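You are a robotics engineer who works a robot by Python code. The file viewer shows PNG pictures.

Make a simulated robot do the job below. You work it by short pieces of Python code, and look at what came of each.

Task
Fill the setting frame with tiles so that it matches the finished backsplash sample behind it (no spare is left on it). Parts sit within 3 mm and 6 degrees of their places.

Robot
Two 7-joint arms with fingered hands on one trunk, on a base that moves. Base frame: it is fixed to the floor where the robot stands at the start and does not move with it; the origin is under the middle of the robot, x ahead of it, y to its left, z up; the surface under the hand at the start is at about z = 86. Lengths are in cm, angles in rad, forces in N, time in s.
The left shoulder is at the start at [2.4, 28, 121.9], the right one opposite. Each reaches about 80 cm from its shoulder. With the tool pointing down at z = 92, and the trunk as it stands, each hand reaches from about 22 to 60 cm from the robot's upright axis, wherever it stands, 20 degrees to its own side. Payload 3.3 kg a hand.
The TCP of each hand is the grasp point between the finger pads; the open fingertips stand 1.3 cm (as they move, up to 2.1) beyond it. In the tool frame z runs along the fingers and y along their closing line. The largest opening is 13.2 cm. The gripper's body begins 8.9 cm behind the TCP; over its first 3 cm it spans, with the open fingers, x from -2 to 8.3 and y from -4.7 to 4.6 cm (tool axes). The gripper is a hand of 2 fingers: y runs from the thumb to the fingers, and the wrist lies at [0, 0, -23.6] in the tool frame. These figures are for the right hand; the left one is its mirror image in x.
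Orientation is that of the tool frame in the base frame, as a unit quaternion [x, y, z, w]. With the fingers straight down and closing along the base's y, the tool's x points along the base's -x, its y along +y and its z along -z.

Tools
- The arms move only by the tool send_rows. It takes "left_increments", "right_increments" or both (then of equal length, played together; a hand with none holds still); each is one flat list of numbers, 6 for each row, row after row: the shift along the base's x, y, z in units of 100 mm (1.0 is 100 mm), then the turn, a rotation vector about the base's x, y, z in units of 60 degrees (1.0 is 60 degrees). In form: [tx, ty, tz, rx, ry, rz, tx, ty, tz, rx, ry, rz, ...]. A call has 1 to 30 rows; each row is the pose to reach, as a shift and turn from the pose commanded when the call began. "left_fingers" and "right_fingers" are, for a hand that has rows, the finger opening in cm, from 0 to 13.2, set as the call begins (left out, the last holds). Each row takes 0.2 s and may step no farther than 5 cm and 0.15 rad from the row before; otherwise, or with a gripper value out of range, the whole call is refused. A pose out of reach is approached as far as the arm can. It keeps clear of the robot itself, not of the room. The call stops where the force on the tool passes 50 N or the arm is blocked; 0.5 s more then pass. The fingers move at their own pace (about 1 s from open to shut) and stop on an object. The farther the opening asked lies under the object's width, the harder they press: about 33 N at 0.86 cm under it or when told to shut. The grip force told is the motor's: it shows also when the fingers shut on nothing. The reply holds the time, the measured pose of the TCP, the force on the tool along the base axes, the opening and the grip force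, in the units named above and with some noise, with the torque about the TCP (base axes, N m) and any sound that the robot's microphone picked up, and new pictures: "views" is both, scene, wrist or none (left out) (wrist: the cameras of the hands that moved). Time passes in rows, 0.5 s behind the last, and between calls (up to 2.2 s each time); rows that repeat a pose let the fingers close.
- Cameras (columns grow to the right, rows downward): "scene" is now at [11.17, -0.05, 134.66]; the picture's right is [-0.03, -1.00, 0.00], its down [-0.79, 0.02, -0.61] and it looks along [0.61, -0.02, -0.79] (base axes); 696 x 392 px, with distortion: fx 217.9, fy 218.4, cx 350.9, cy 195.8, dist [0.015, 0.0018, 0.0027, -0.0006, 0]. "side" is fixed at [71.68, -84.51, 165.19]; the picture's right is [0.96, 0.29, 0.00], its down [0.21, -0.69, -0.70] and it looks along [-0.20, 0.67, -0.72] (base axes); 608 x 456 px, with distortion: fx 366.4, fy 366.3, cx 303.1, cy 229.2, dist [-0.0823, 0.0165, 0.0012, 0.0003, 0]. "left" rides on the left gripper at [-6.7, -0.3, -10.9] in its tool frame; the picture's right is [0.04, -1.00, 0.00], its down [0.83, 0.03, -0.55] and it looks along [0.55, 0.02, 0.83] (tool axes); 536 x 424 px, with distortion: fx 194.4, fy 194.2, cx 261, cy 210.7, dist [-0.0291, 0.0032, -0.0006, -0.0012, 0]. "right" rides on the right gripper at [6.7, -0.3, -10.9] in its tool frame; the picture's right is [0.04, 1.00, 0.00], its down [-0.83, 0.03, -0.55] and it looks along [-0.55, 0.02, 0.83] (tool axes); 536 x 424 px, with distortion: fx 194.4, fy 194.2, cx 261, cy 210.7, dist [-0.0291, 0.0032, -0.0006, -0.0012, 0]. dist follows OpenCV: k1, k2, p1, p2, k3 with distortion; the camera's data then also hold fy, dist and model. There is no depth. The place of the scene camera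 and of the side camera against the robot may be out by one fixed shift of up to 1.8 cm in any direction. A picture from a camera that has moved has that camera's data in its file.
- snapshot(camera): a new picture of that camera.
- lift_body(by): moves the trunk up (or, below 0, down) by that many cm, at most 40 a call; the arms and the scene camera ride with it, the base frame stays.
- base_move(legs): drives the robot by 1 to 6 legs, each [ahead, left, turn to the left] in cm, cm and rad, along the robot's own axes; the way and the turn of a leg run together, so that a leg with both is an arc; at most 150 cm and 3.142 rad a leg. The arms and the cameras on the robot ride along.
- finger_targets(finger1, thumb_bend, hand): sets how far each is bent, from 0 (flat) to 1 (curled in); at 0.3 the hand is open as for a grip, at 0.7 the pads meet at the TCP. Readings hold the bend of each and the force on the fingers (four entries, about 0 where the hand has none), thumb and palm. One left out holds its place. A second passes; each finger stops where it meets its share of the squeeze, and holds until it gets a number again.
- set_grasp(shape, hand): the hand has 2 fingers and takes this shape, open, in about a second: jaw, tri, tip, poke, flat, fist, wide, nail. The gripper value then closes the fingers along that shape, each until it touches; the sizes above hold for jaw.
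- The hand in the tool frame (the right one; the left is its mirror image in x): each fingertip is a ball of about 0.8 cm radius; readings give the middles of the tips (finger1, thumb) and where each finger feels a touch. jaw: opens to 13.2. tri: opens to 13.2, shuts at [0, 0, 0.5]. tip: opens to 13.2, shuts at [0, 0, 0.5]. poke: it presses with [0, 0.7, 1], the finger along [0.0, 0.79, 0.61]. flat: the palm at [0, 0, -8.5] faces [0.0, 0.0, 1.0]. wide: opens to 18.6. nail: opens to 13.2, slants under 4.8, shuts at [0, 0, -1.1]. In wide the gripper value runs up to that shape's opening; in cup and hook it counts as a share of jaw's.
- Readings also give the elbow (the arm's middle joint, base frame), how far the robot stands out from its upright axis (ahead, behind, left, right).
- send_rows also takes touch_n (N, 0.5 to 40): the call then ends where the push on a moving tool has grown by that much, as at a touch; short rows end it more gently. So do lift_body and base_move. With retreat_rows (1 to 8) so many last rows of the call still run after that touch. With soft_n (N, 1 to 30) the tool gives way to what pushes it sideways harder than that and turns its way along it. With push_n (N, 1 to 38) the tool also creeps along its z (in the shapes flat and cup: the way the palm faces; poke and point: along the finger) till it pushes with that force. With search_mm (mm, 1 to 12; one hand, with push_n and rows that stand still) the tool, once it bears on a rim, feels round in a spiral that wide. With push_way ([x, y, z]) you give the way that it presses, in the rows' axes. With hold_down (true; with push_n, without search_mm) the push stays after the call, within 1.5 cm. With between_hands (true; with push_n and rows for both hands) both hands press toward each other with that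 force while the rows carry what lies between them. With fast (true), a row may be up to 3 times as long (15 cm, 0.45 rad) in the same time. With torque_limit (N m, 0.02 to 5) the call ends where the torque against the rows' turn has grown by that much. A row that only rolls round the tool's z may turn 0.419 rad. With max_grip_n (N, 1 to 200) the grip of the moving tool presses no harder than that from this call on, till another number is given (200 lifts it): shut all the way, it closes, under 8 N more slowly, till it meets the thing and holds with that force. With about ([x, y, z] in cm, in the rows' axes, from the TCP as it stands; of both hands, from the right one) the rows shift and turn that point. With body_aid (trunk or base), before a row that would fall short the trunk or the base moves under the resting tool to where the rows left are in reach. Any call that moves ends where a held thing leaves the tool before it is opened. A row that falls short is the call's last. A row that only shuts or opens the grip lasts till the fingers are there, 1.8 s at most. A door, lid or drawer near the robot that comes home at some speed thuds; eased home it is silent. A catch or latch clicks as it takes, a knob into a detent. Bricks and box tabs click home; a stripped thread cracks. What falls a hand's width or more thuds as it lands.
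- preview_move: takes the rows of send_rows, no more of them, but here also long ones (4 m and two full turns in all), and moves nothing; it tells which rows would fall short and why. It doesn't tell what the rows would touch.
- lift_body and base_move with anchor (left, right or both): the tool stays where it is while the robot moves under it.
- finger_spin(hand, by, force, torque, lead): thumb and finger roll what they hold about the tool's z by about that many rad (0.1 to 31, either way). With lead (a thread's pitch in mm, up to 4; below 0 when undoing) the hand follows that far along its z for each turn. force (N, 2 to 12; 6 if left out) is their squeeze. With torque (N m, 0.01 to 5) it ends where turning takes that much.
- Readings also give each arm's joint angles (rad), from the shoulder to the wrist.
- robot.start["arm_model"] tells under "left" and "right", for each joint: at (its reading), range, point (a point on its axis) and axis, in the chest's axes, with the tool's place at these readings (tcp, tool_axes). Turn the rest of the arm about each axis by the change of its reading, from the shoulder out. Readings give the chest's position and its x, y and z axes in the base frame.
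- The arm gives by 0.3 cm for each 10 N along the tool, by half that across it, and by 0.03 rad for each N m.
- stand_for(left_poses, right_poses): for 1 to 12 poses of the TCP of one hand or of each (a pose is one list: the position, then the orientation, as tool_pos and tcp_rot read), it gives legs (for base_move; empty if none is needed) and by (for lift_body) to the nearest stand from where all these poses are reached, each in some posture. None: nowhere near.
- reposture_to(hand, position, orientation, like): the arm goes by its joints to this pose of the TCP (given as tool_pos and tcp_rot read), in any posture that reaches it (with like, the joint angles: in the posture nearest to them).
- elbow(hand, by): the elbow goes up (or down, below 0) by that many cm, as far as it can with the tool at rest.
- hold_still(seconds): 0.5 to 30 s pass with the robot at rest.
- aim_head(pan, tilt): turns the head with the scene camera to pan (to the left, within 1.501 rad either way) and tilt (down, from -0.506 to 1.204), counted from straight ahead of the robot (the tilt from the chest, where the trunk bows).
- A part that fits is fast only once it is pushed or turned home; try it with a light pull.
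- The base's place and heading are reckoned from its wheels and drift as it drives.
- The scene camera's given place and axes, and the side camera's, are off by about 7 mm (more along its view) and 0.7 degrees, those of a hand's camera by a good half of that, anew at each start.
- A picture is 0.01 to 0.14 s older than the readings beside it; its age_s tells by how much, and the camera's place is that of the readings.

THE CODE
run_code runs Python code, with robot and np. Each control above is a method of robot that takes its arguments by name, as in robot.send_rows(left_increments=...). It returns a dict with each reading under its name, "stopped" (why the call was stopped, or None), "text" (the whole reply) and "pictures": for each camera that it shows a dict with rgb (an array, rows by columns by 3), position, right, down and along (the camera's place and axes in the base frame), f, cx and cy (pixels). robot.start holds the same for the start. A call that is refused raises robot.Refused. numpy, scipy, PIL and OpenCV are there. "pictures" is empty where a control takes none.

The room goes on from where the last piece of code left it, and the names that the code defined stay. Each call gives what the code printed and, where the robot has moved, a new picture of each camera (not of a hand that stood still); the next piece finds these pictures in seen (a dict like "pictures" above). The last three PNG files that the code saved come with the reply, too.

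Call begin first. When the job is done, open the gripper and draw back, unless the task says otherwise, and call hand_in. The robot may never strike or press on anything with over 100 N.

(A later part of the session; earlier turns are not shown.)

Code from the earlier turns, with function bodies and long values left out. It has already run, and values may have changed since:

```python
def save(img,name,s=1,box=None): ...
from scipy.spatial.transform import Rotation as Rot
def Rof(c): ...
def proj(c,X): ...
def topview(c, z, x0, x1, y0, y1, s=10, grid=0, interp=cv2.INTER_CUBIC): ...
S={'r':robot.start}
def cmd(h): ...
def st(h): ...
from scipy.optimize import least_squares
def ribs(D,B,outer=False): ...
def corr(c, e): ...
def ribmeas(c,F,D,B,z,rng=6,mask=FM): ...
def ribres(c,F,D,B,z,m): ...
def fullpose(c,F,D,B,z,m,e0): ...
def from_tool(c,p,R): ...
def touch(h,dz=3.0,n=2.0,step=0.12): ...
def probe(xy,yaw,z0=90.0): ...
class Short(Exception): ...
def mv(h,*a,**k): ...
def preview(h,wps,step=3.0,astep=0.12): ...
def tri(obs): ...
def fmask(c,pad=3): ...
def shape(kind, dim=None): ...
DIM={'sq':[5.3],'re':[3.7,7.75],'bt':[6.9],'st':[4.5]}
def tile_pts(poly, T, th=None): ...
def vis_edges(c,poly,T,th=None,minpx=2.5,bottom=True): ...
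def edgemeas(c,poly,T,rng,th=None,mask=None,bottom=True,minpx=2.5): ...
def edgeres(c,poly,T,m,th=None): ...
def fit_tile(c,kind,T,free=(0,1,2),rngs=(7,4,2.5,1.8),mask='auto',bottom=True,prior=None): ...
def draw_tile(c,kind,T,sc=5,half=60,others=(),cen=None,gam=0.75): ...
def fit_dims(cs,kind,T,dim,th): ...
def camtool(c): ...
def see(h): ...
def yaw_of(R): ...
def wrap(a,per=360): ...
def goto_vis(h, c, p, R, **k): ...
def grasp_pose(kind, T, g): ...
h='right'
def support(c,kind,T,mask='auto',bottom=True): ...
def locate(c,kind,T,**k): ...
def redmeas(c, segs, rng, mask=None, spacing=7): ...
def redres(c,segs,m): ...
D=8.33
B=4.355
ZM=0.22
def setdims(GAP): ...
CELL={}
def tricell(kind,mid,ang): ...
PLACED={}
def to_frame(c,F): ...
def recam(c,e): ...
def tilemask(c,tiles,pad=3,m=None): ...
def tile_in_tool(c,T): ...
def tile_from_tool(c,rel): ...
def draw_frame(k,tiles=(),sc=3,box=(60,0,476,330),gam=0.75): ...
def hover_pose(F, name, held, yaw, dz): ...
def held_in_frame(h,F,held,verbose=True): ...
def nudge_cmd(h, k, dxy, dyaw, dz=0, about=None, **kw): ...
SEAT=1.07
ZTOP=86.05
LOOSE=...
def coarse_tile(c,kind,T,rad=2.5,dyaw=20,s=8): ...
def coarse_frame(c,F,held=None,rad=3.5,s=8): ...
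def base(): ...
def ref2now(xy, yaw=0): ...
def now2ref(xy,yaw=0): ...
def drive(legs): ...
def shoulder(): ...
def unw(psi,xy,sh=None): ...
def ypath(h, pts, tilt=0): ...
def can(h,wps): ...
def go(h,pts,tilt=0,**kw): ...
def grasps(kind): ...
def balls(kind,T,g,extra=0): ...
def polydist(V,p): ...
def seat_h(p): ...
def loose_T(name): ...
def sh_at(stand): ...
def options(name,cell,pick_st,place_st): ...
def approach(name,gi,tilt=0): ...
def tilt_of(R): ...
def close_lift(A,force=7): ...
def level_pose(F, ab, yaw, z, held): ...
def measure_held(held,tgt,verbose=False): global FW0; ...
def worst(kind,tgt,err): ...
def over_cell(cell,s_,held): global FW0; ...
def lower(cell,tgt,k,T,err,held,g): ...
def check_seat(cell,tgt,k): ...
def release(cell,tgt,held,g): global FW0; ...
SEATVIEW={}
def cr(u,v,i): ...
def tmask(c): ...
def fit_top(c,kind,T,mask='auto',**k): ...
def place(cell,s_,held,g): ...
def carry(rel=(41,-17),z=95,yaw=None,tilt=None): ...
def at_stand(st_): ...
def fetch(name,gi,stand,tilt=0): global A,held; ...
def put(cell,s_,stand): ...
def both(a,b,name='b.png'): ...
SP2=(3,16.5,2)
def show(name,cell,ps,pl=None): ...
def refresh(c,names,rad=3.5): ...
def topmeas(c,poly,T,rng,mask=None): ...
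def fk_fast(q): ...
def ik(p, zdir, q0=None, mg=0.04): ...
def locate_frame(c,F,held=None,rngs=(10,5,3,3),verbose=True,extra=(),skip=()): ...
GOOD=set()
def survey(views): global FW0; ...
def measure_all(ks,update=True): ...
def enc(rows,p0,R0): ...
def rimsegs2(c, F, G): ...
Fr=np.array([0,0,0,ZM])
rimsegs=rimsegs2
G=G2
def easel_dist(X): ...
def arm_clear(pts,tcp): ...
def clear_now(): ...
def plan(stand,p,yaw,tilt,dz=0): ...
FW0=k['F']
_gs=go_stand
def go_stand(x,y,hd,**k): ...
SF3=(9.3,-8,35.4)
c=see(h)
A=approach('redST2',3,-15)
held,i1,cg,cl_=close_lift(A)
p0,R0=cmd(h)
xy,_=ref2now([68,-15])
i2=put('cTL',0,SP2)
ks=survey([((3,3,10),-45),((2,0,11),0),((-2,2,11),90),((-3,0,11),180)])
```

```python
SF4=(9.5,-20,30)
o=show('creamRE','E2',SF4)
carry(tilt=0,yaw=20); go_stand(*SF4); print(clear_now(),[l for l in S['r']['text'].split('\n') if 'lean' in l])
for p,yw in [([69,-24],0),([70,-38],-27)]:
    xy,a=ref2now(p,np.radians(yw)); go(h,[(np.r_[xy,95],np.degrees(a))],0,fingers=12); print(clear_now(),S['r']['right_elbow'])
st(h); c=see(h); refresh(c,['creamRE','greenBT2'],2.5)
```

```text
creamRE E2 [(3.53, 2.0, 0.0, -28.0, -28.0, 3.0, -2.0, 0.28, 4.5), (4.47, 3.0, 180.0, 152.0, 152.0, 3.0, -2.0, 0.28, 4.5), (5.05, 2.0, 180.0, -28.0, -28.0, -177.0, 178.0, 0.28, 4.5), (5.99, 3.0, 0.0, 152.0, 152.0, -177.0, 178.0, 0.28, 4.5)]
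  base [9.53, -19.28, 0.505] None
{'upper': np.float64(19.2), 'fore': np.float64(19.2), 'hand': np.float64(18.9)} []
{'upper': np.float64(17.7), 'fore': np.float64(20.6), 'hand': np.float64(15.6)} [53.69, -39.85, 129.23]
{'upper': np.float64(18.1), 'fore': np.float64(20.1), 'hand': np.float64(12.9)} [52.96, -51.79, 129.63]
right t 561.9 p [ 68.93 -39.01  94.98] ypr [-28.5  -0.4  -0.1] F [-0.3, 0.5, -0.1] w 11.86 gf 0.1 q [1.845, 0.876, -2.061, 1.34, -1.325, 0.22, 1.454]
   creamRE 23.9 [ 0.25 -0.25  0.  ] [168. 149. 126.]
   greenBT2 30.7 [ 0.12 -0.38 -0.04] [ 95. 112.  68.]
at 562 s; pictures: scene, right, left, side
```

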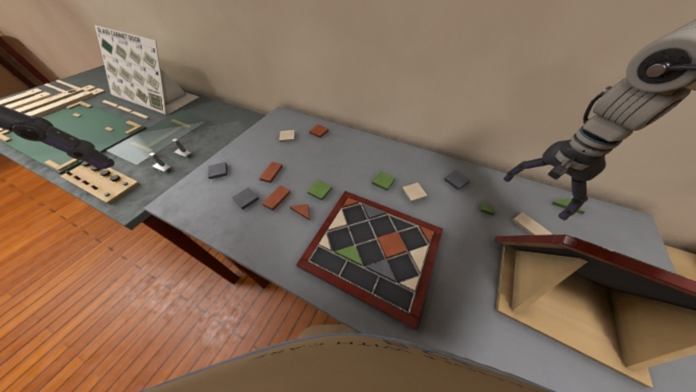

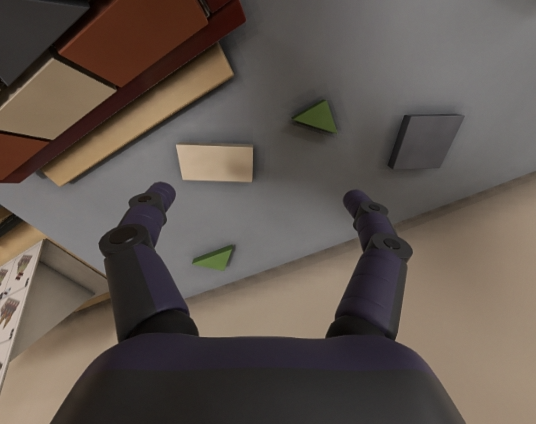

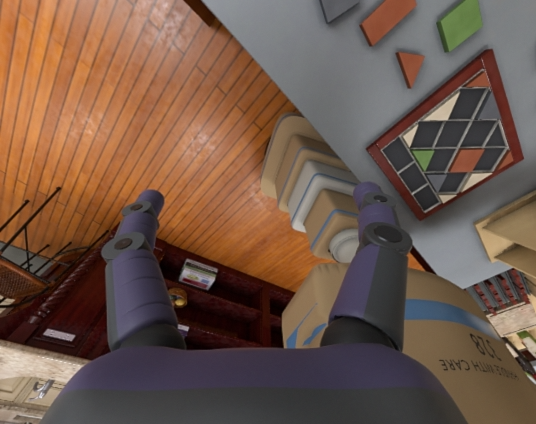

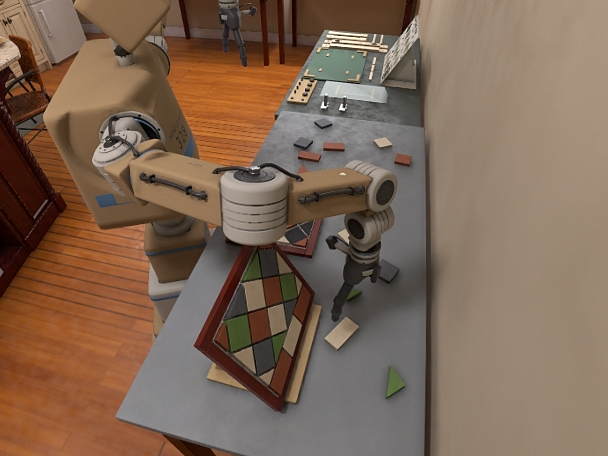

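```python
A=approach('creamRE',2,0); print(clear_now()); held,i1,cg,cl_=close_lift(A); save(i1,'a.png',0.8)
p0,R0=cmd(h); xy,_=ref2now([70,-22]); go(h,[(np.r_[p0[:2]+[1,0],94],yaw_of(R0)),(np.r_[xy,95],yaw_of(R0))],0)
i2=put('E2',0,SP2); both(i1,i2,'a.png')
```

```text
coarse 34.9 [-0.12  0.    0.04  0.  ] [132. 112.  91.]
  top re [ 67.354 -43.68   -0.488  86.05 ] yaw -27.9 e 0.17 bias -0.13 q 0.99 [(15, 15), (25, 26), (16, 16), (26, 26)]
  top re [ 67.298 -43.696  -0.492  86.05 ] yaw -28.2 e 0.1 bias -0.04 q 1.0 [(18, 18), (26, 26), (18, 18), (26, 26)]
  top re [ 67.358 -43.647  -0.495  86.011] yaw -28.3 e 0.16 bias -0.09 q 0.98 [(19, 19), (24, 26), (20, 20), (26, 26)]
  top re [ 67.342 -43.64   -0.494  86.039] yaw -28.3 e 0.12 bias -0.0 q 0.98 [(19, 19), (24, 26), (20, 20), (26, 26)]
  touch z 86.31 top-tool -0.27 err along,across [0.   0.06] yaw 0.1
{'upper': np.float64(15.4), 'fore': np.float64(15.5), 'hand': np.float64(8.6)}
  top re [ 67.319 -43.8    -0.497  85.961] yaw -28.5 e 0.33 bias -0.3 q 0.93 [(10, 10), (21, 26), (10, 10), (26, 26)]
  err [0.03 0.06] width 7.41 exp 7.94 force 7.0 F [1.2, 0.2, 0.0] rise 0.01 in tool [-0.05 -0.11  0.36]
  top re [ 67.479 -43.811  -0.494  89.522  -0.     -0.   ] yaw -28.3 e 0.13 bias -0.04 q 0.97 [(10, 10), (24, 26), (10, 10), (26, 26)]
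  after lift: shift [-0.001 -0.008  0.003] w 7.42
  base [3.64, 15.77, -0.002] None
  frame [43.697 -8.481  0.046 86.018] err 0.26 n (29, 98, 28) tilt [-0.15 -0.07]
  frame moved [0.245 0.105 0.001 0.027] 24.1
  err 0.08 -0.08 -0.2deg bottom 1.47 | in-hand shift [-0.02  0.01  0.01] q 1.00 | frame e 0.46 n (28, 122, 22)
  err -0.09 0.03 -0.1deg bottom 0.48 | in-hand shift [-0.02  0.01  0.01] q 1.00 | frame e 0.56 n (28, 122, 29)
  err 0.03 -0.04 0.4deg bottom 0.40 | in-hand shift [-0.03  0.01  0.01] q 1.00 | frame e 0.48 n (27, 114, 30)
  ready: worst edge 0.061 seat_h 0.28
  E2 off -0.05 -0.06 -0.0deg q 0.99 e 0.21 bias -0.21 [19, 26, 19, 26]
  E2 off 0.03 -0.09 -0.1deg q 0.99 e 0.13 bias -0.12 [21, 26, 21, 26]
at 594 s; pictures: scene, right, left, side, a.png
```

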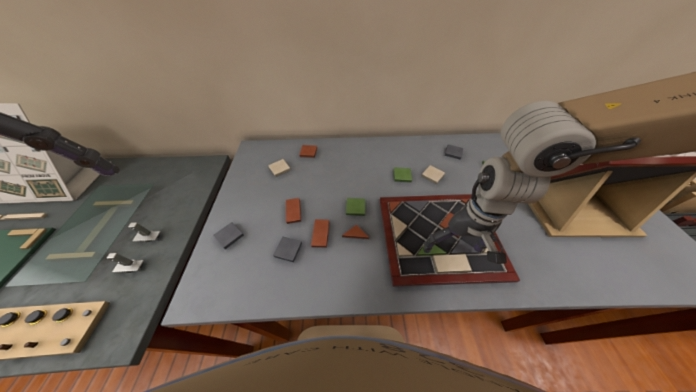

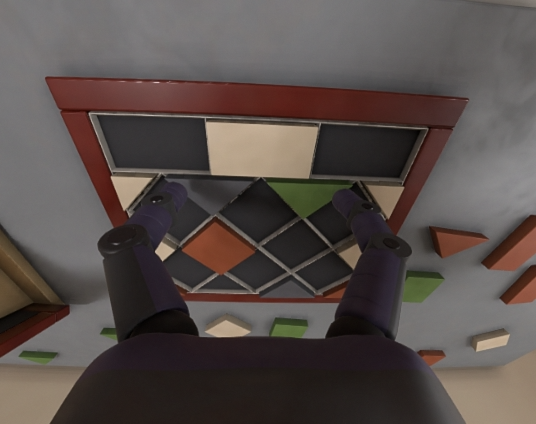

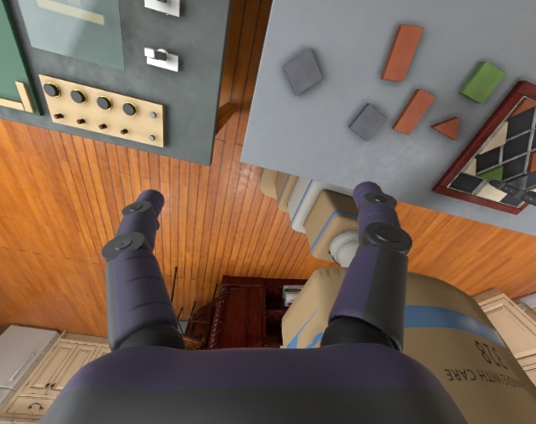

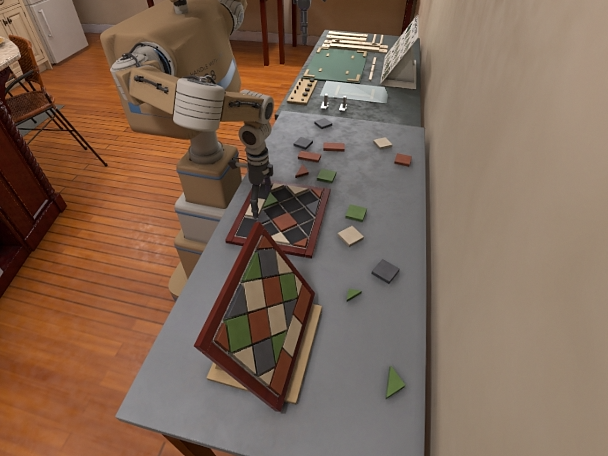

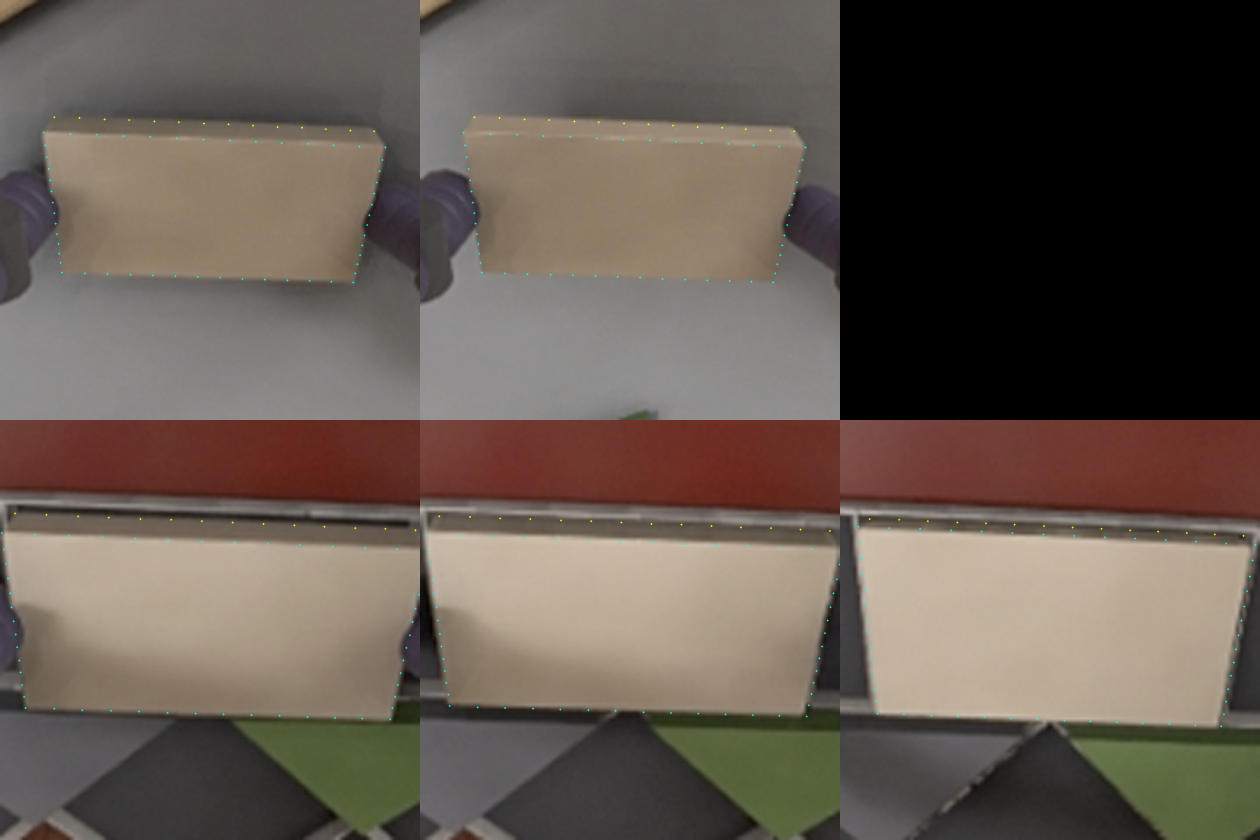

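```python
GOOD.add('E2')
SF5=(10.8,-35,48)
print(plan(SF5,[81.4,-51,92],-67,-10,4.3),plan(SF5,[81.4,-51,86.4],-67,-10,4.3))
o=show('greenBT2','TR',SF5)
carry(tilt=0,yaw=-10); go_stand(8,0,48); go_stand(*SF5); print(clear_now(),[l for l in S['r']['text'].split('\n') if 'lean' in l])
for p,yw in [([70,-24],-20),([77,-42],-55)]:
    xy,a=ref2now(p,np.radians(yw)); go(h,[(np.r_[xy,94],np.degrees(a))],-10,fingers=7.5); print(clear_now(),S['r']['right_elbow'])
st(h); c=see(h); refresh(c,['greenBT2'],2.5)
```

```text
(True, array([ 1.85,  0.94, -2.47,  0.97, -1.14,  0.35,  1.  ]), {'upper': np.float64(17.0), 'fore': np.float64(23.9), 'hand': np.float64(22.7)}, array([ 61.3, -53.9, 128.7])) (True, array([ 1.65,  0.9 , -2.45,  0.88, -0.99,  0.38,  1.  ]), {'upper': np.float64(15.4), 'fore': np.float64(21.5), 'hand': np.float64(22.1)}, array([ 61.5, -52.5, 125.2]))
greenBT2 TR [(7.07, 0.0, 0.0, -69.0, -69.0, 115.0, 117.0, 0.5, 21.1), (9.93, 1.0, 0.0, 111.0, 111.0, -65.0, -63.0, 0.5, 21.1), (56.95, 2.0, 0.0, 66.0, 67.0, -110.0, -109.0, 0.5, 19.7), (60.05, 3.0, 0.0, -114.0, -113.0, 70.0, 71.0, 0.5, 19.7)]
  base [8.51, 0.67, 0.823] None
  base [9.35, -35.73, 0.821] None
{'upper': np.float64(19.0), 'fore': np.float64(17.5), 'hand': np.float64(16.3)} []
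{'upper': np.float64(17.7), 'fore': np.float64(21.5), 'hand': np.float64(16.0)} [58.3, -41.7, 129.99]
{'upper': np.float64(17.9), 'fore': np.float64(24.3), 'hand': np.float64(18.5)} [60.58, -53.69, 129.76]
right t 607.0 p [ 76.16 -42.74  94.06] ypr [-56.6  -5.4  -8.1] F [-0.5, 0.8, -0.5] w 7.52 gf 0.1 q [1.812, 0.92, -2.149, 1.248, -1.326, 0.108, 2.115]
   greenBT2 31.2 [-0.12  0.25  0.04] [ 94. 110.  67.]
at 607 s; pictures: scene, right, left, side
```

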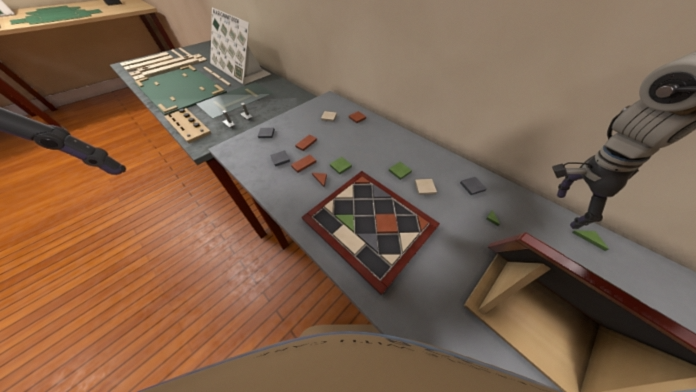

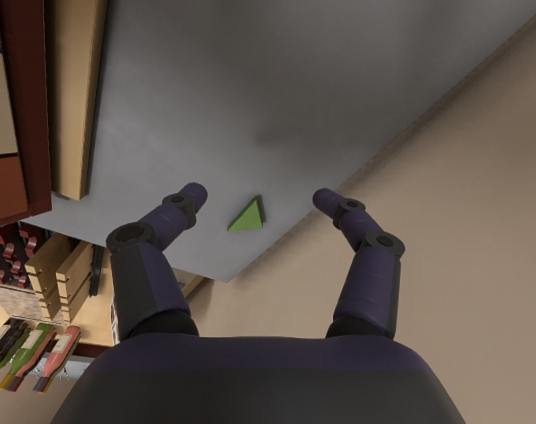

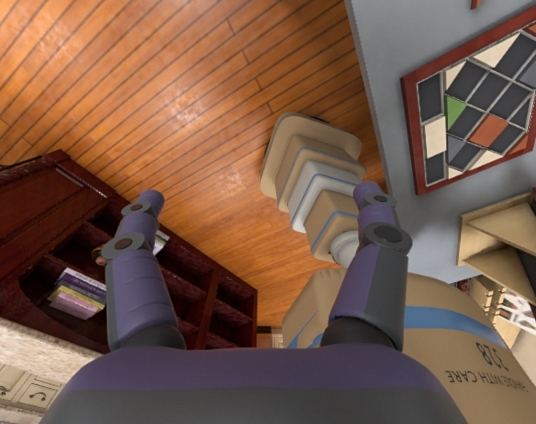

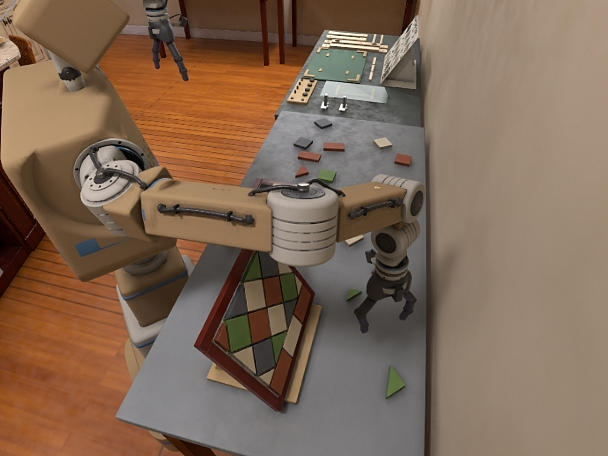

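```python
kind,T=loose_T('greenBT2'); xy,yw=grasp_pose(kind,T,grasps(kind)[0])
print(can(h,ypath(h,[(np.r_[xy,94],yw),(np.r_[xy,86.2],yw)],-10)))
A=approach('greenBT2',0,-10); print(clear_now()); held,i1,cg,cl_=close_lift(A); save(i1,'a.png',0.8)
p0,R0=cmd(h); go(h,[(np.r_[p0[:2]+[-1.5,0],92.5],yaw_of(R0)),(np.r_[ref2now([76,-40])[0],94],-55),(np.r_[ref2now([70,-22])[0],95],-20)],-10)
carry(); go_stand(8,0,48)
SP3=(5,16.5,4)
i2=put('TR',0,SP3); both(i1,i2,'a.png')
```

```text
(True, '')
  coarse 24.3 [ 0.    0.   -0.04  0.  ] [79. 94. 53.]
  top bt [ 80.64  -51.971   0.012  86.05 ] yaw 0.7 e 0.16 bias -0.22 q 0.82 [(22, 22), (14, 26), (20, 20)]
  top bt [ 80.633 -52.085   0.006  86.05 ] yaw 0.3 e 0.18 bias -0.08 q 0.95 [(22, 25), (25, 26), (23, 23)]
  top bt [ 80.605 -51.996   0.     86.252] yaw 0.0 e 0.41 bias 0.21 q 0.89 [(17, 25), (26, 26), (25, 25)]
  top bt [ 80.686 -52.162   0.009  86.036] yaw 0.5 e 0.09 bias -0.09 q 0.88 [(17, 25), (25, 26), (25, 25)]
  touch z 86.54 top-tool -0.51 err along,across [0.12 0.01] yaw -0.3
{'upper': np.float64(15.1), 'fore': np.float64(20.2), 'hand': np.float64(21.2)}
  top bt [ 80.603 -52.034   0.008  86.202] yaw 0.5 e 0.17 bias -0.1 q 0.79 [(4, 14), (17, 19), (25, 25)]
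  err [0.17 0.01] width 2.47 exp 3.1 force 2.8 F [-0.9, 0.8, -1.0] rise -0.02 in tool [-0.45 -0.27  0.4 ]
  top bt [ 80.665 -52.029  -0.001  89.52    0.001  -0.001] yaw -0.1 e 0.16 bias -0.17 q 0.71 [(10, 15), (7, 19), (25, 25)]
  after lift: shift [ 0.004  0.046 -0.01 ] w 2.48
  base [8.17, 1.38, 0.818] None
  base [4.51, 17.43, 0.05] None
  frame [42.831 -8.836  0.04  86.048] err 0.14 n (18, 83, 82) tilt [ 0.07 -0.04]
  frame moved [-0.743 -0.288 -0.008 -0.087] 24.6
  err -0.07 -0.16 -0.2deg bottom 1.44 | in-hand shift [0.19 0.07 0.  ] q 0.75 | frame e 0.27 n (16, 93, 62)
  err -0.35 -0.09 0.1deg bottom 0.65 | in-hand shift [ 0.19  0.07 -0.  ] q 0.80 | frame e 0.29 n (19, 92, 62)
  err -0.09 0.00 1.3deg bottom 0.69 | in-hand shift [ 0.24  0.05 -0.02] q 0.82 | frame e 0.34 n (14, 100, 63)
  touch [0.5, -0.9, -0.5] stopped in row 2 (right hand): the force on the tool changed by as muc
  err 0.23 0.10 -1.1deg bottom 0.73 | in-hand shift [ 0.26  0.03 -0.06] q 0.71 | frame e 0.29 n (15, 100, 62)
  touch [2.0, -0.4, -0.5] stopped in row 3 (right hand): the force on the tool changed by as muc
  err 0.08 0.02 0.0deg bottom 0.56 | in-hand shift [ 0.09 -0.16  0.01] q 0.56 | frame e 0.39 n (14, 99, 63)
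  ready: worst edge 0.078 seat_h 0.5
Traceback (most recent call last):
  File "code70", line 8, in <module>
    i2=put('TR',0,SP3); both(i1,i2,'a.png')
  File "code48", line 15, in put
    return place(cell,s_,held,A['g'])
  File "code46", line 8, in place
    if worst(held[0],tgt,err)>0.12 or q<0.7: save(im0,'a.png',1.5); raise Short('not aligned')
                                                                    ^^^^^^^^^^^^^^^^^^^^^^^^^^
Short: not aligned
at 646 s; pictures: scene, right, left, side, a.png
```

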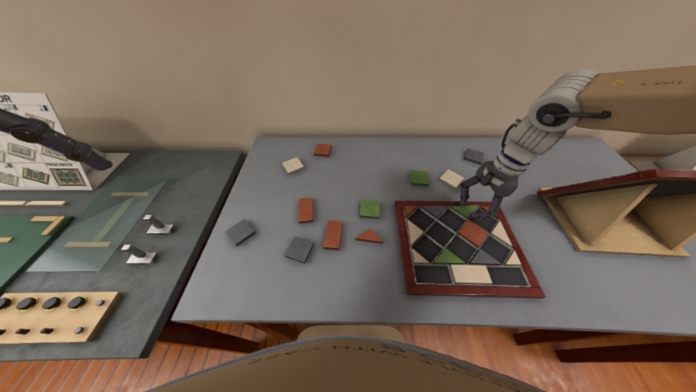

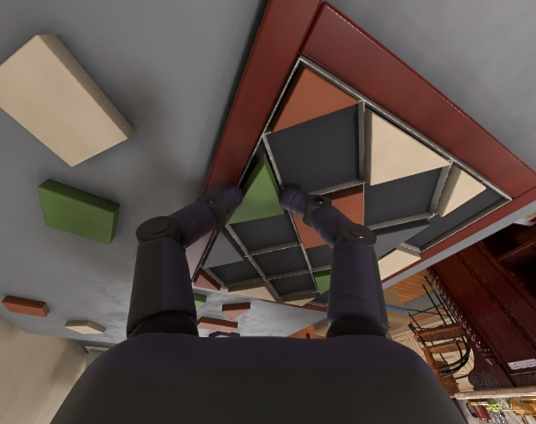

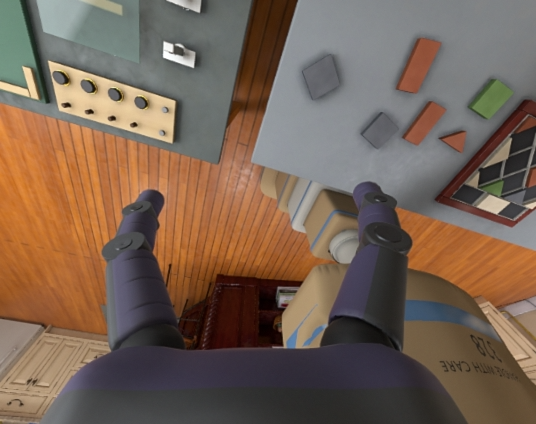

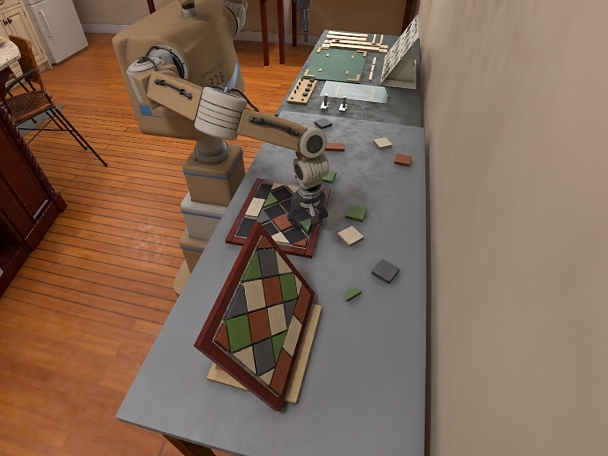

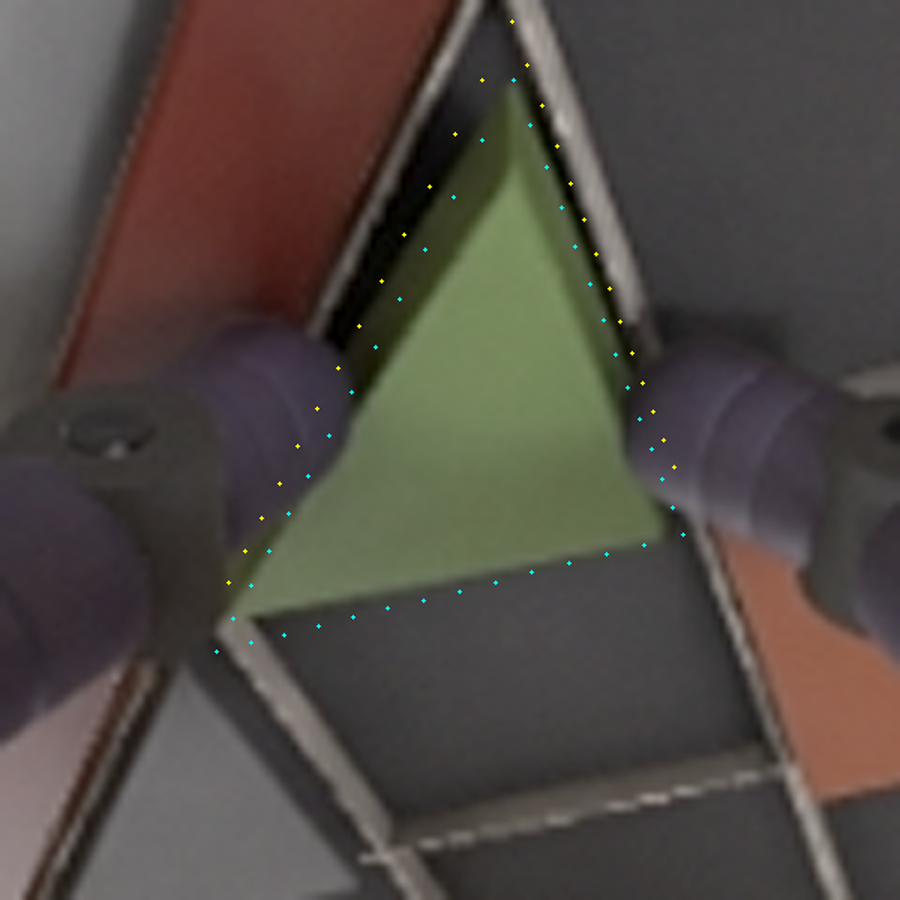

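```python
p0,R0=cmd(h); mv(h,p0+[0,0,4],R0,step=0.6,hold=2); st(h)
c=see(h)
def pitched(c,rel,a,sl=0):
    Rp=Rot.from_euler('y',a); o=np.array([0,0,0.5])
    return tile_from_tool(c,(o+Rp.apply(rel[0]-o+[sl,0,0]),Rp*rel[1]))
best=max([(fit_top(c,'bt',pitched(c,held[1],np.radians(a)),rngs=(3,2.5),verbose=False)[1],a) for a in range(-24,25,3)]); print(best)
T6,q=fit_top(c,'bt',pitched(c,held[1],np.radians(best[1])),rngs=(3,2.5),free=range(6))
print(np.vstack(tile_pts(shape('bt'),T6)).round(2),c['tp'])
save(draw_tile(c,'bt',T6,7,60),'a.png')
```

```text
right t 648.2 p [ 49.91 -13.24  91.89] ypr [114.2   4.3   9. ] F [0.0, 0.6, -0.4] w 2.66 gf 3.2 q [1.805, 0.656, -2.166, 1.377, -1.089, 0.421, -1.206]
(0.9833333333333333, 12)
  top bt [ 49.472 -12.353  -3.106  91.581  -0.178  -0.082] yaw -177.9 e 0.12 bias -0.02 q 0.98 [(15, 15), (20, 21), (24, 24)]
[[ 47.02 -12.46  91.4 ]
 [ 50.8  -15.93  92.34]
 [ 50.59  -8.67  91.01]
 [ 47.1  -12.64  90.39]
 [ 50.89 -16.11  91.33]
 [ 50.68  -8.85  90.  ]] [ 49.58342496 -13.25897642  92.01939756]
at 648 s; pictures: scene, right, side, a.png
```

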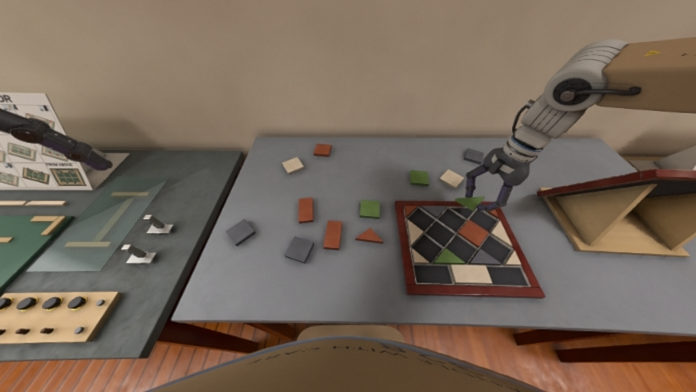

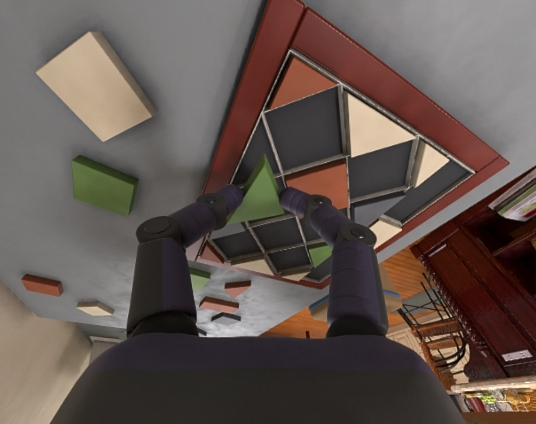

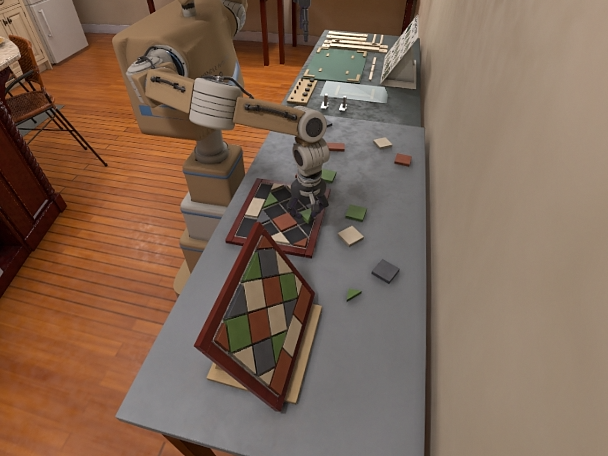

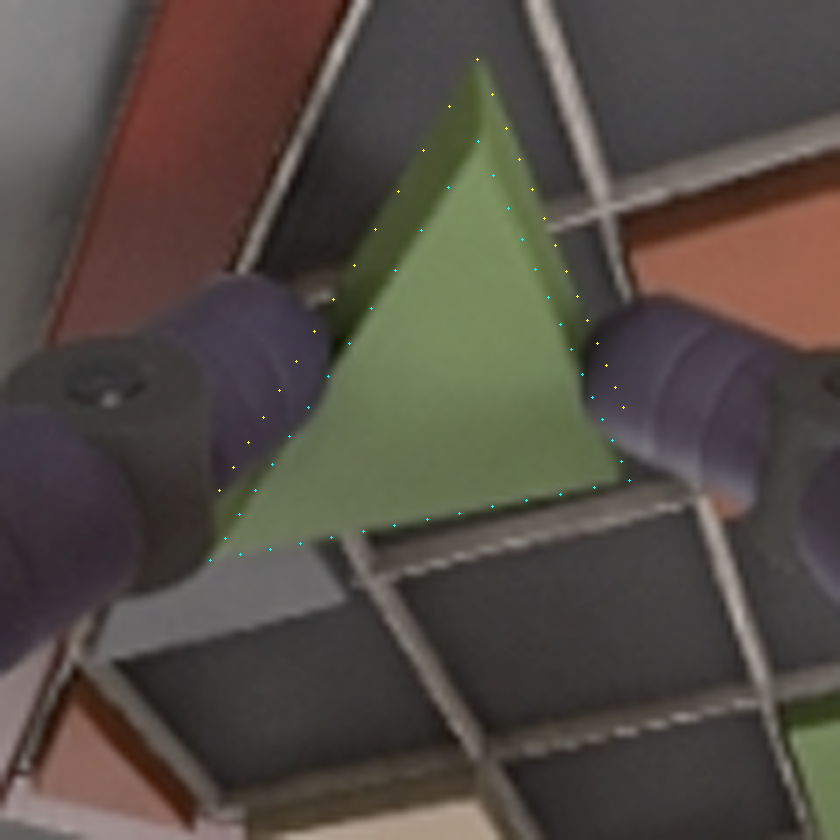

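```python
xy,_=ref2now([33.8,12.3])
go(h,[(np.r_[cmd(h)[0][:2],93],114,-10),(np.r_[xy,92],112,0),(np.r_[xy,88.2],112,0)],step=1.5,astep=0.08)
r=touch(h,2.4,1.5,0.08); print(r['stopped']); st(h); assert r['stopped']
mv(h,hold=3,fingers=5.0); p0,R0=cmd(h); mv(h,p0+[0,0,4],R0,step=0.8,hold=1,fingers=7.5)
c=see(h); T=np.r_[p0[:2],np.radians(112+67.5),ZTOP]; sc_,T1,col=coarse_tile(c,'bt',T); T1,q=fit_top(c,'bt',T1)
xy,yw=now2ref(T1[:2],T1[2]); LOOSE['greenBT2']=('bt',xy[0],xy[1],np.degrees(yw)); save(draw_tile(c,'bt',T1,5,70),'a.png')
def grasps(kind):
    d=DIM[kind][0]
    if kind=='sq': return [((0,0),a,d) for a in(0,90,180,270)]
    if kind=='re': return [((0,0),a,d) for a in(90,270)]+[((0,0),a,DIM['re'][1]) for a in(0,180)]
    H=d/2; out=[]
    for sg in(1,-1):
        a=-67.5*sg; v=np.array([-H/3,sg*H])+(1.0515*H-0.306+0.12)*np.array([np.cos(np.radians(a)),np.sin(np.radians(a))])
        out+=[(tuple(v),a,0.871*H-0.12),(tuple(v),a+180,0.871*H-0.12)]
    return out
o=show('greenBT2','TR',SP3,SP3)
```

```text
stopped in row 25 (right hand): the force on the tool changed by as much as was asked; the commanded pose now lies on the row's line, as far along as the tool got
right t 659.4 p [33.6  12.27 86.38] ypr [112.2  -0.1   0.1] F [0.1, 0.1, 1.2] w 2.61 gf 2.7 q [1.607, -0.023, -1.988, 1.834, -1.161, -0.087, -0.072]
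  top bt [33.255 13.113  3.129 86.05 ] yaw 179.3 e 0.18 bias 0.13 q 1.0 [(22, 22), (26, 26), (21, 21)]
greenBT2 TR [(5.6, 3.0, 0.0, 67.0, 22.0, 70.0, 72.0, 0.5, 3.0), (6.61, 0.0, 0.0, 112.0, 68.0, 115.0, 117.0, 0.5, 3.1), (57.39, 1.0, 0.0, -68.0, -112.0, -65.0, -63.0, 0.5, 3.1), (58.45, 2.0, 0.0, -113.0, 202.0, -110.0, -108.0, 0.5, 3.0)]
at 663 s; pictures: scene, right, side, a.png
```

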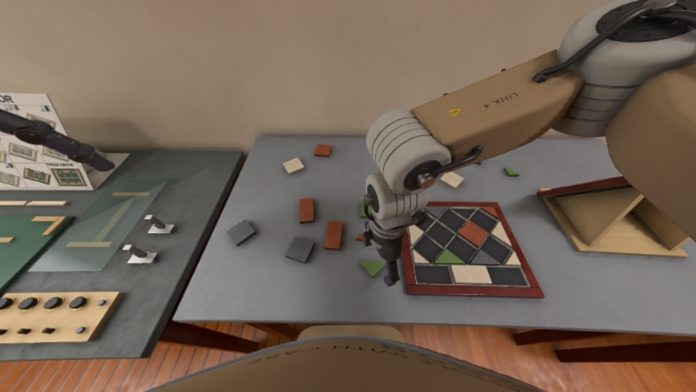

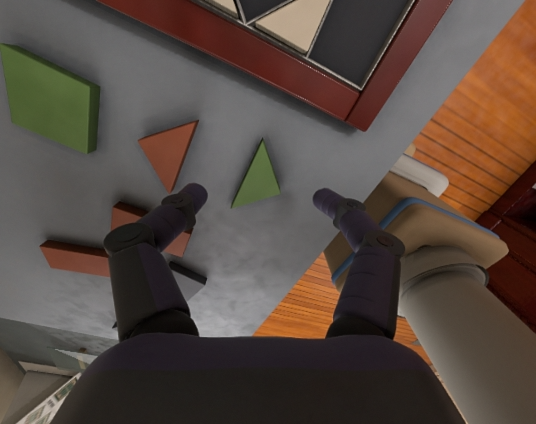

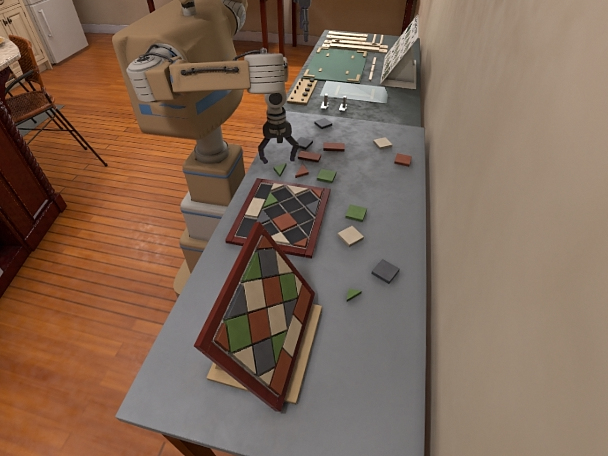

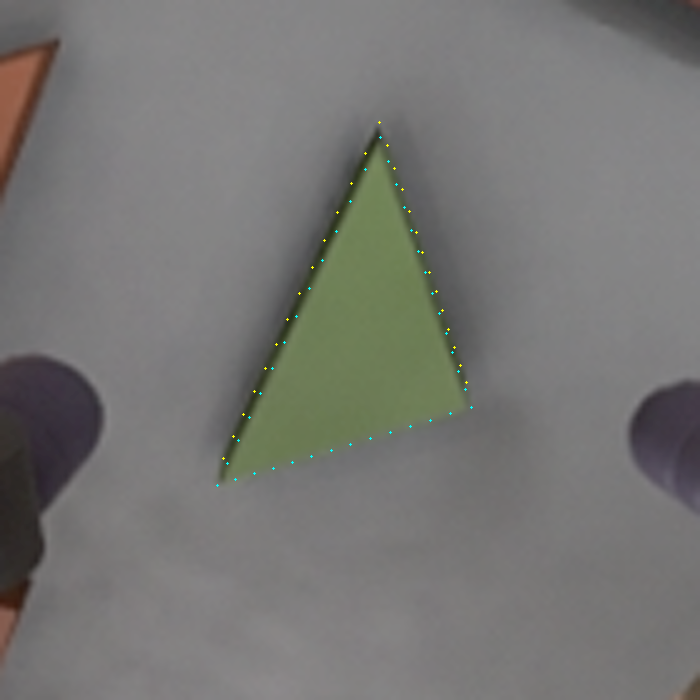

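```python
order=list(SEATVIEW.keys()); DATA=[]
for i,n in enumerate(order):
    for k in SEATVIEW[n]:
        pl=['R2']+order[:i+1]
        mask=tilemask(k,[(CELL[q][0],PLACED[q]) for q in pl],4,fmask(k,5))
        m1=ribmeas(k,Fr[:3],D,B,ZM,5,mask); m2=redmeas(k,rimsegs(k,Fr,G),3.5,mask); m3=[]
        for q in pl:
            T=PLACED[q]; d=np.r_[T[:2],SEAT]-k['position']
            if np.hypot(d[0],d[1])>1.3*abs(d[2]): continue
            m,_=topmeas(k,shape(CELL[q][0]),T,2.5,fmask(k,5))
            if len(m)>3: m3.append((shape(CELL[q][0]),T,m[::2]))
        def fun(e):
            kk=corr(k,e); return np.r_[ribres(kk,Fr[:3],D,B,ZM,m1),np.concatenate([edgeres(kk,*x) for x in m3]),e[3:]*200,e[:3]*2]
        s=least_squares(fun,np.zeros(6),loss='soft_l1',f_scale=.3); kk=recam(k,s.x)
        sg=rimsegs(kk,Fr,G); r=redres(kk,sg,m2); row=[]
        for j in range(8):
            sel=m2[:,0]==j
            if sel.sum()>4:
                A_,Bb,inw=sg[j]; X=A_+(Bb-A_)*m2[sel,1:2]; sc=np.abs(((proj(kk,X+0.01*inw)-proj(kk,X))*m2[sel,4:6]).sum(1))/0.01
                inw0=inw if j<4 else -inw; a=np.degrees(np.arctan2((kk['position']-A_)@inw0,kk['position'][2]-ZM))
                DATA.append((j,a,np.median(r[sel]/sc),sel.sum(),np.median(sc)))
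        print(n,np.median(np.abs(s.fun[:-6])).round(2),(kk['position']-k['position']).round(2),end=' | ')
DATA=np.array(DATA); print()
for j in range(8):
    d=DATA[DATA[:,0]==j]; d=d[np.argsort(d[:,1])]; print(j,' '.join('%d:%.2f'%(a,b) for a,b in d[:,1:3]))
```

```text
BR 0.19 [-0.04  0.03 -0.04] | BR 0.18 [-0.03  0.11 -0.04] | cBL 0.16 [-0.06 -0.01 -0.05] | cBL 0.22 [-0.09 -0.07 -0.23] | BL 0.16 [ 0.01 -0.02 -0.03] | BL 0.15 [-0.01  0.05 -0.01] | TL 0.29 [ 0.07 -0.03 -0.09] | TL 0.23 [ 0.1   0.01 -0.07] | SL 0.29 [-0.03  0.06 -0.11] | SL 0.16 [-0.    0.02 -0.13] | cTR 0.19 [-0.05 -0.09 -0.12] | cTR 0.23 [ 0.01 -0.04  0.02] | cBR 0.18 [-0.    0.03 -0.02] | cBR 0.25 [-0.05  0.16  0.  ] | SR 0.2 [-0.1  -0.   -0.09] | SR 0.18 [-0.03  0.02  0.01] | cTL 0.14 [0.1  0.18 0.31] | cTL 0.26 [-0.01  0.11  0.03] | E2 0.17 [ 0.09 -0.02 -0.08] | E2 0.15 [-0.03 -0.02 -0.02] | 
0 -24:-0.19 -12:-0.11 19:-0.02 24:0.03 26:-0.02 33:-0.07 41:-0.06 41:-0.05 44:-0.06 48:-0.01 50:-0.10 51:-0.13
1 -10:0.16 -3:-0.01 0:-0.00 17:-0.01 18:-0.08 20:-0.01 20:-0.03 32:-0.02 39:0.01 53:-0.03 56:-0.09
2 -11:0.20 -1:0.06 0:0.03 4:0.03 34:0.01 42:0.06 43:0.05 45:0.06 47:0.06 52:0.08 66:-0.11
3 15:-0.03 17:-0.01 22:-0.03 23:0.03 24:0.04 33:0.04 41:0.02 44:-0.03 47:-0.03 49:0.00 50:-0.02 50:-0.04 55:-0.10 56:-0.08 58:-0.08 58:-0.04 60:-0.11 61:-0.10 64:-0.10 66:-0.07
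4 13:0.05 17:0.01 19:-0.01 25:0.04 36:0.04 37:0.02 46:0.03 47:-0.02
5 -18:-0.00 -12:0.04 -7:0.02 -1:-0.01 8:-0.02 10:0.02 12:-0.04 14:-0.04 20:-0.05 27:-0.05 34:-0.09 49:-0.08 50:-0.07 50:-0.06 53:-0.04 54:0.01
6 -19:0.11 -10:0.09 -8:0.05 -4:0.07 28:-0.02 38:-0.06 38:0.01 43:-0.07 48:-0.02
7 8:0.04 9:0.00 14:0.01 15:-0.04 37:-0.02 40:-0.04 43:-0.05 45:0.02 46:0.05 47:-0.00 52:0.01 54:0.01 55:0.05 56:0.07 58:0.10 59:-0.01 63:0.07 65:0.00
at 663 s; pictures: none, as the robot has not moved
```

```python
def locate_frame(c,F,held=None,rngs=(10,5,3,3),verbose=True,extra=(),skip=()):
    k0=to_frame(c,F); e=np.zeros(6); Fr=np.array([0,0,0,ZM]); RB=ribs(D,B)
    base_=fmask(c,5)
    if held is not None: base_=tilemask(k0,[(held[0],tile_from_tool(k0,held[1]))],5,base_)
    for it,rng in enumerate(rngs):
        k=recam(k0,e); mask=tilemask(k,[(CELL[n][0],T) for n,T in PLACED.items()]+list(extra),5 if rng>3 else 4,base_.copy())
        m1=ribmeas(k,Fr[:3],D,B,ZM,rng+2,mask).reshape(-1,7) if rng<=6 else np.zeros((0,7))
        sg=rimsegs(k,Fr,G); m2=redmeas(k,sg if rng<=6 else sg[:4],rng,mask); m3=[]
        near=np.array([((k['position']-s[0])@(s[2] if j<4 else -s[2]))<0.6 for j,s in enumerate(sg)])
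        w2=np.where(near[m2[:,0].astype(int)],0.2,0.5)
        if rng<=4:
            for n,T in PLACED.items():
                if n not in GOOD or n in skip: continue
                d=np.r_[T[:2],SEAT]-k['position']
                if np.hypot(d[0],d[1])>1.5*abs(d[2]): continue
                m,_=topmeas(k,shape(CELL[n][0]),T,2.5,base_)
                if len(m)>3: m3.append((shape(CELL[n][0]),T,m[::2]))
        for q in('sm','red'):
            if q in k: k0[q]=k[q]
        def fun(e):
            kk=corr(k0,e); rv=Rot.from_matrix(Rof(kk).T@Rof(k0)).as_rotvec()
            return np.r_[ribres(kk,Fr[:3],D,B,ZM,m1) if len(m1) else [],np.concatenate([0.8*edgeres(kk,*x) for x in m3]+[[]]),w2*redres(kk,sg,m2),rv[:2]*250,rv[2]*10,(kk['position']-k0['position'])*[0.3,0.3,3]]
        s=least_squares(fun,e,loss='soft_l1',f_scale=max(0.3,rng/8)); e=s.x
    k=recam(k0,e); n3=sum(len(x[2]) for x in m3); n=len(m1)+len(m2)+n3; err=np.median(np.abs(s.fun[:n]))
    yaw=np.radians(wrap(yaw_of(c['tR'])-yaw_of(k['tR']))); o=c['tp']-Rot.from_euler('z',yaw).apply(k['tp'])
    k['F']=np.array([o[0],o[1],yaw,o[2]]); k['err']=err; k['n']=(len(m1),len(m2),n3)
    if verbose: print('  frame',k['F'].round(3),'err',round(err,2),'n',k['n'],'tilt',np.degrees(Rot.from_matrix(Rof(k).T@Rof(k0)).as_rotvec()[:2]).round(2))
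    return k
def pitch_of(c,held):
    poly=shape(held[0]); x=np.zeros(4); mk=tmask(c)
    def T_(x):
        T=pitched(c,held[1],x[0]); T[:3]+=x[1:]; return T
    for rng in(4,2.5):
        m,_=topmeas(c,poly,T_(x),rng,mk)
        x=least_squares(lambda x:np.r_[edgeres(c,poly,T_(x),m),x*[5,8,8,20]],x,loss='soft_l1',f_scale=0.5).x
    return np.degrees(x[0])
def measure_held(held,tgt,verbose=False):
    global FW0
    c=see(h); k=locate_frame(c,FW0,held,rngs=(7,4,3,3),verbose=verbose)
    if k['err']>0.5 or sum(k['n'])<50: save(draw_frame(k),'a.png'); raise Short('frame fit %s %s'%(k['err'],k['n']))
    FW0=k['F']; T0=tile_from_tool(k,held[1]); T1,q=fit_top(k,held[0],T0,rngs=(4,2.5),verbose=verbose)
    sh=(T1-T0)[:3]; T=T0.copy(); pit=pitch_of(k,held)
    if q>0.75: T[:3]+=sh*(0.5 if np.hypot(*sh[:2])<0.15 and abs(sh[2])<0.03 else 1)
    err=tgt-T[:3]; err[2]=np.radians(wrap(np.degrees(err[2])))
    print('  err %.2f %.2f %.1fdeg bottom %.2f | in-hand shift %s pitch %.1f q %.2f | frame e %.2f n %s'%(err[0],err[1],np.degrees(err[2]),T[3]-SEAT,sh.round(2),pit,q,k['err'],k['n']))
    if abs(pit)>5: save(draw_tile(k,held[0],T,7,60),'a.png'); raise Short('pitched')
    return k,T,err,q
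i1=fetch('greenBT2',3,SP3); save(i1,'a.png',0.8); i2=put('TR',0,SP3); both(i1,i2,'a.png')
```

```text
coarse 42.0 [0. 0. 0. 0.] [ 90. 106.  66.]
  top bt [33.297 13.122  3.128 86.05 ] yaw 179.2 e 0.07 bias 0.09 q 1.0 [(23, 23), (26, 26), (19, 19)]
  top bt [33.327 13.086  3.13  86.05 ] yaw 179.3 e 0.25 bias 0.25 q 1.0 [(26, 26), (26, 26), (23, 23)]
  top bt [33.336 13.069  3.126 86.102] yaw 179.1 e 0.27 bias 0.27 q 1.0 [(26, 26), (26, 26), (24, 24)]
  top bt [33.36  13.147  3.127 85.94 ] yaw 179.1 e 0.05 bias 0.0 q 1.0 [(26, 26), (26, 26), (24, 24)]
  touch z 86.4 top-tool -0.46 err along,across [ 0.   -0.01] yaw -0.3
  top bt [33.37  12.997  3.128 86.052] yaw 179.2 e 0.23 bias 0.19 q 1.0 [(26, 26), (21, 21), (19, 19)]
  err [ 0.03 -0.01] width 2.99 exp 3.1 force 3.7 F [0.1, 0.1, 0.2] rise -0.03 in tool [ 0.23 -0.36  0.32]
  top bt [33.497 13.047  3.125 89.76  -0.     0.001] yaw 179.1 e 0.29 bias 0.28 q 0.97 [(24, 26), (21, 21), (18, 18)]
  after lift: shift [ 0.008  0.003 -0.002] w 2.99
  frame [42.87  -8.903  0.039 85.989] err 0.18 n (10, 81, 301) tilt [-0.   -0.16]
  frame moved [ 0.053 -0.208  0.001 -0.062] 19.7
  err 0.06 0.00 -0.3deg bottom 1.51 | in-hand shift [-0.02 -0.04  0.01] pitch -0.4 q 1.00 | frame e 0.18 n (9, 56, 256)
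  err 0.08 0.03 0.2deg bottom 0.69 | in-hand shift [-0.02 -0.05  0.01] pitch -0.5 q 1.00 | frame e 0.17 n (3, 51, 245)
  err -0.07 0.08 0.2deg bottom 0.48 | in-hand shift [-0.03 -0.05  0.01] pitch -0.3 q 1.00 | frame e 0.18 n (4, 49, 241)
  ready: worst edge 0.083 seat_h 0.5
  TR off 0.11 -0.14 -0.0deg q 0.96 e 0.16 bias -0.19 [26, 26, 24]
  TR off 0.11 -0.14 0.1deg q 0.76 e 0.11 bias -0.16 [26, 26, 26]
at 686 s; pictures: scene, right, side, a.png
```

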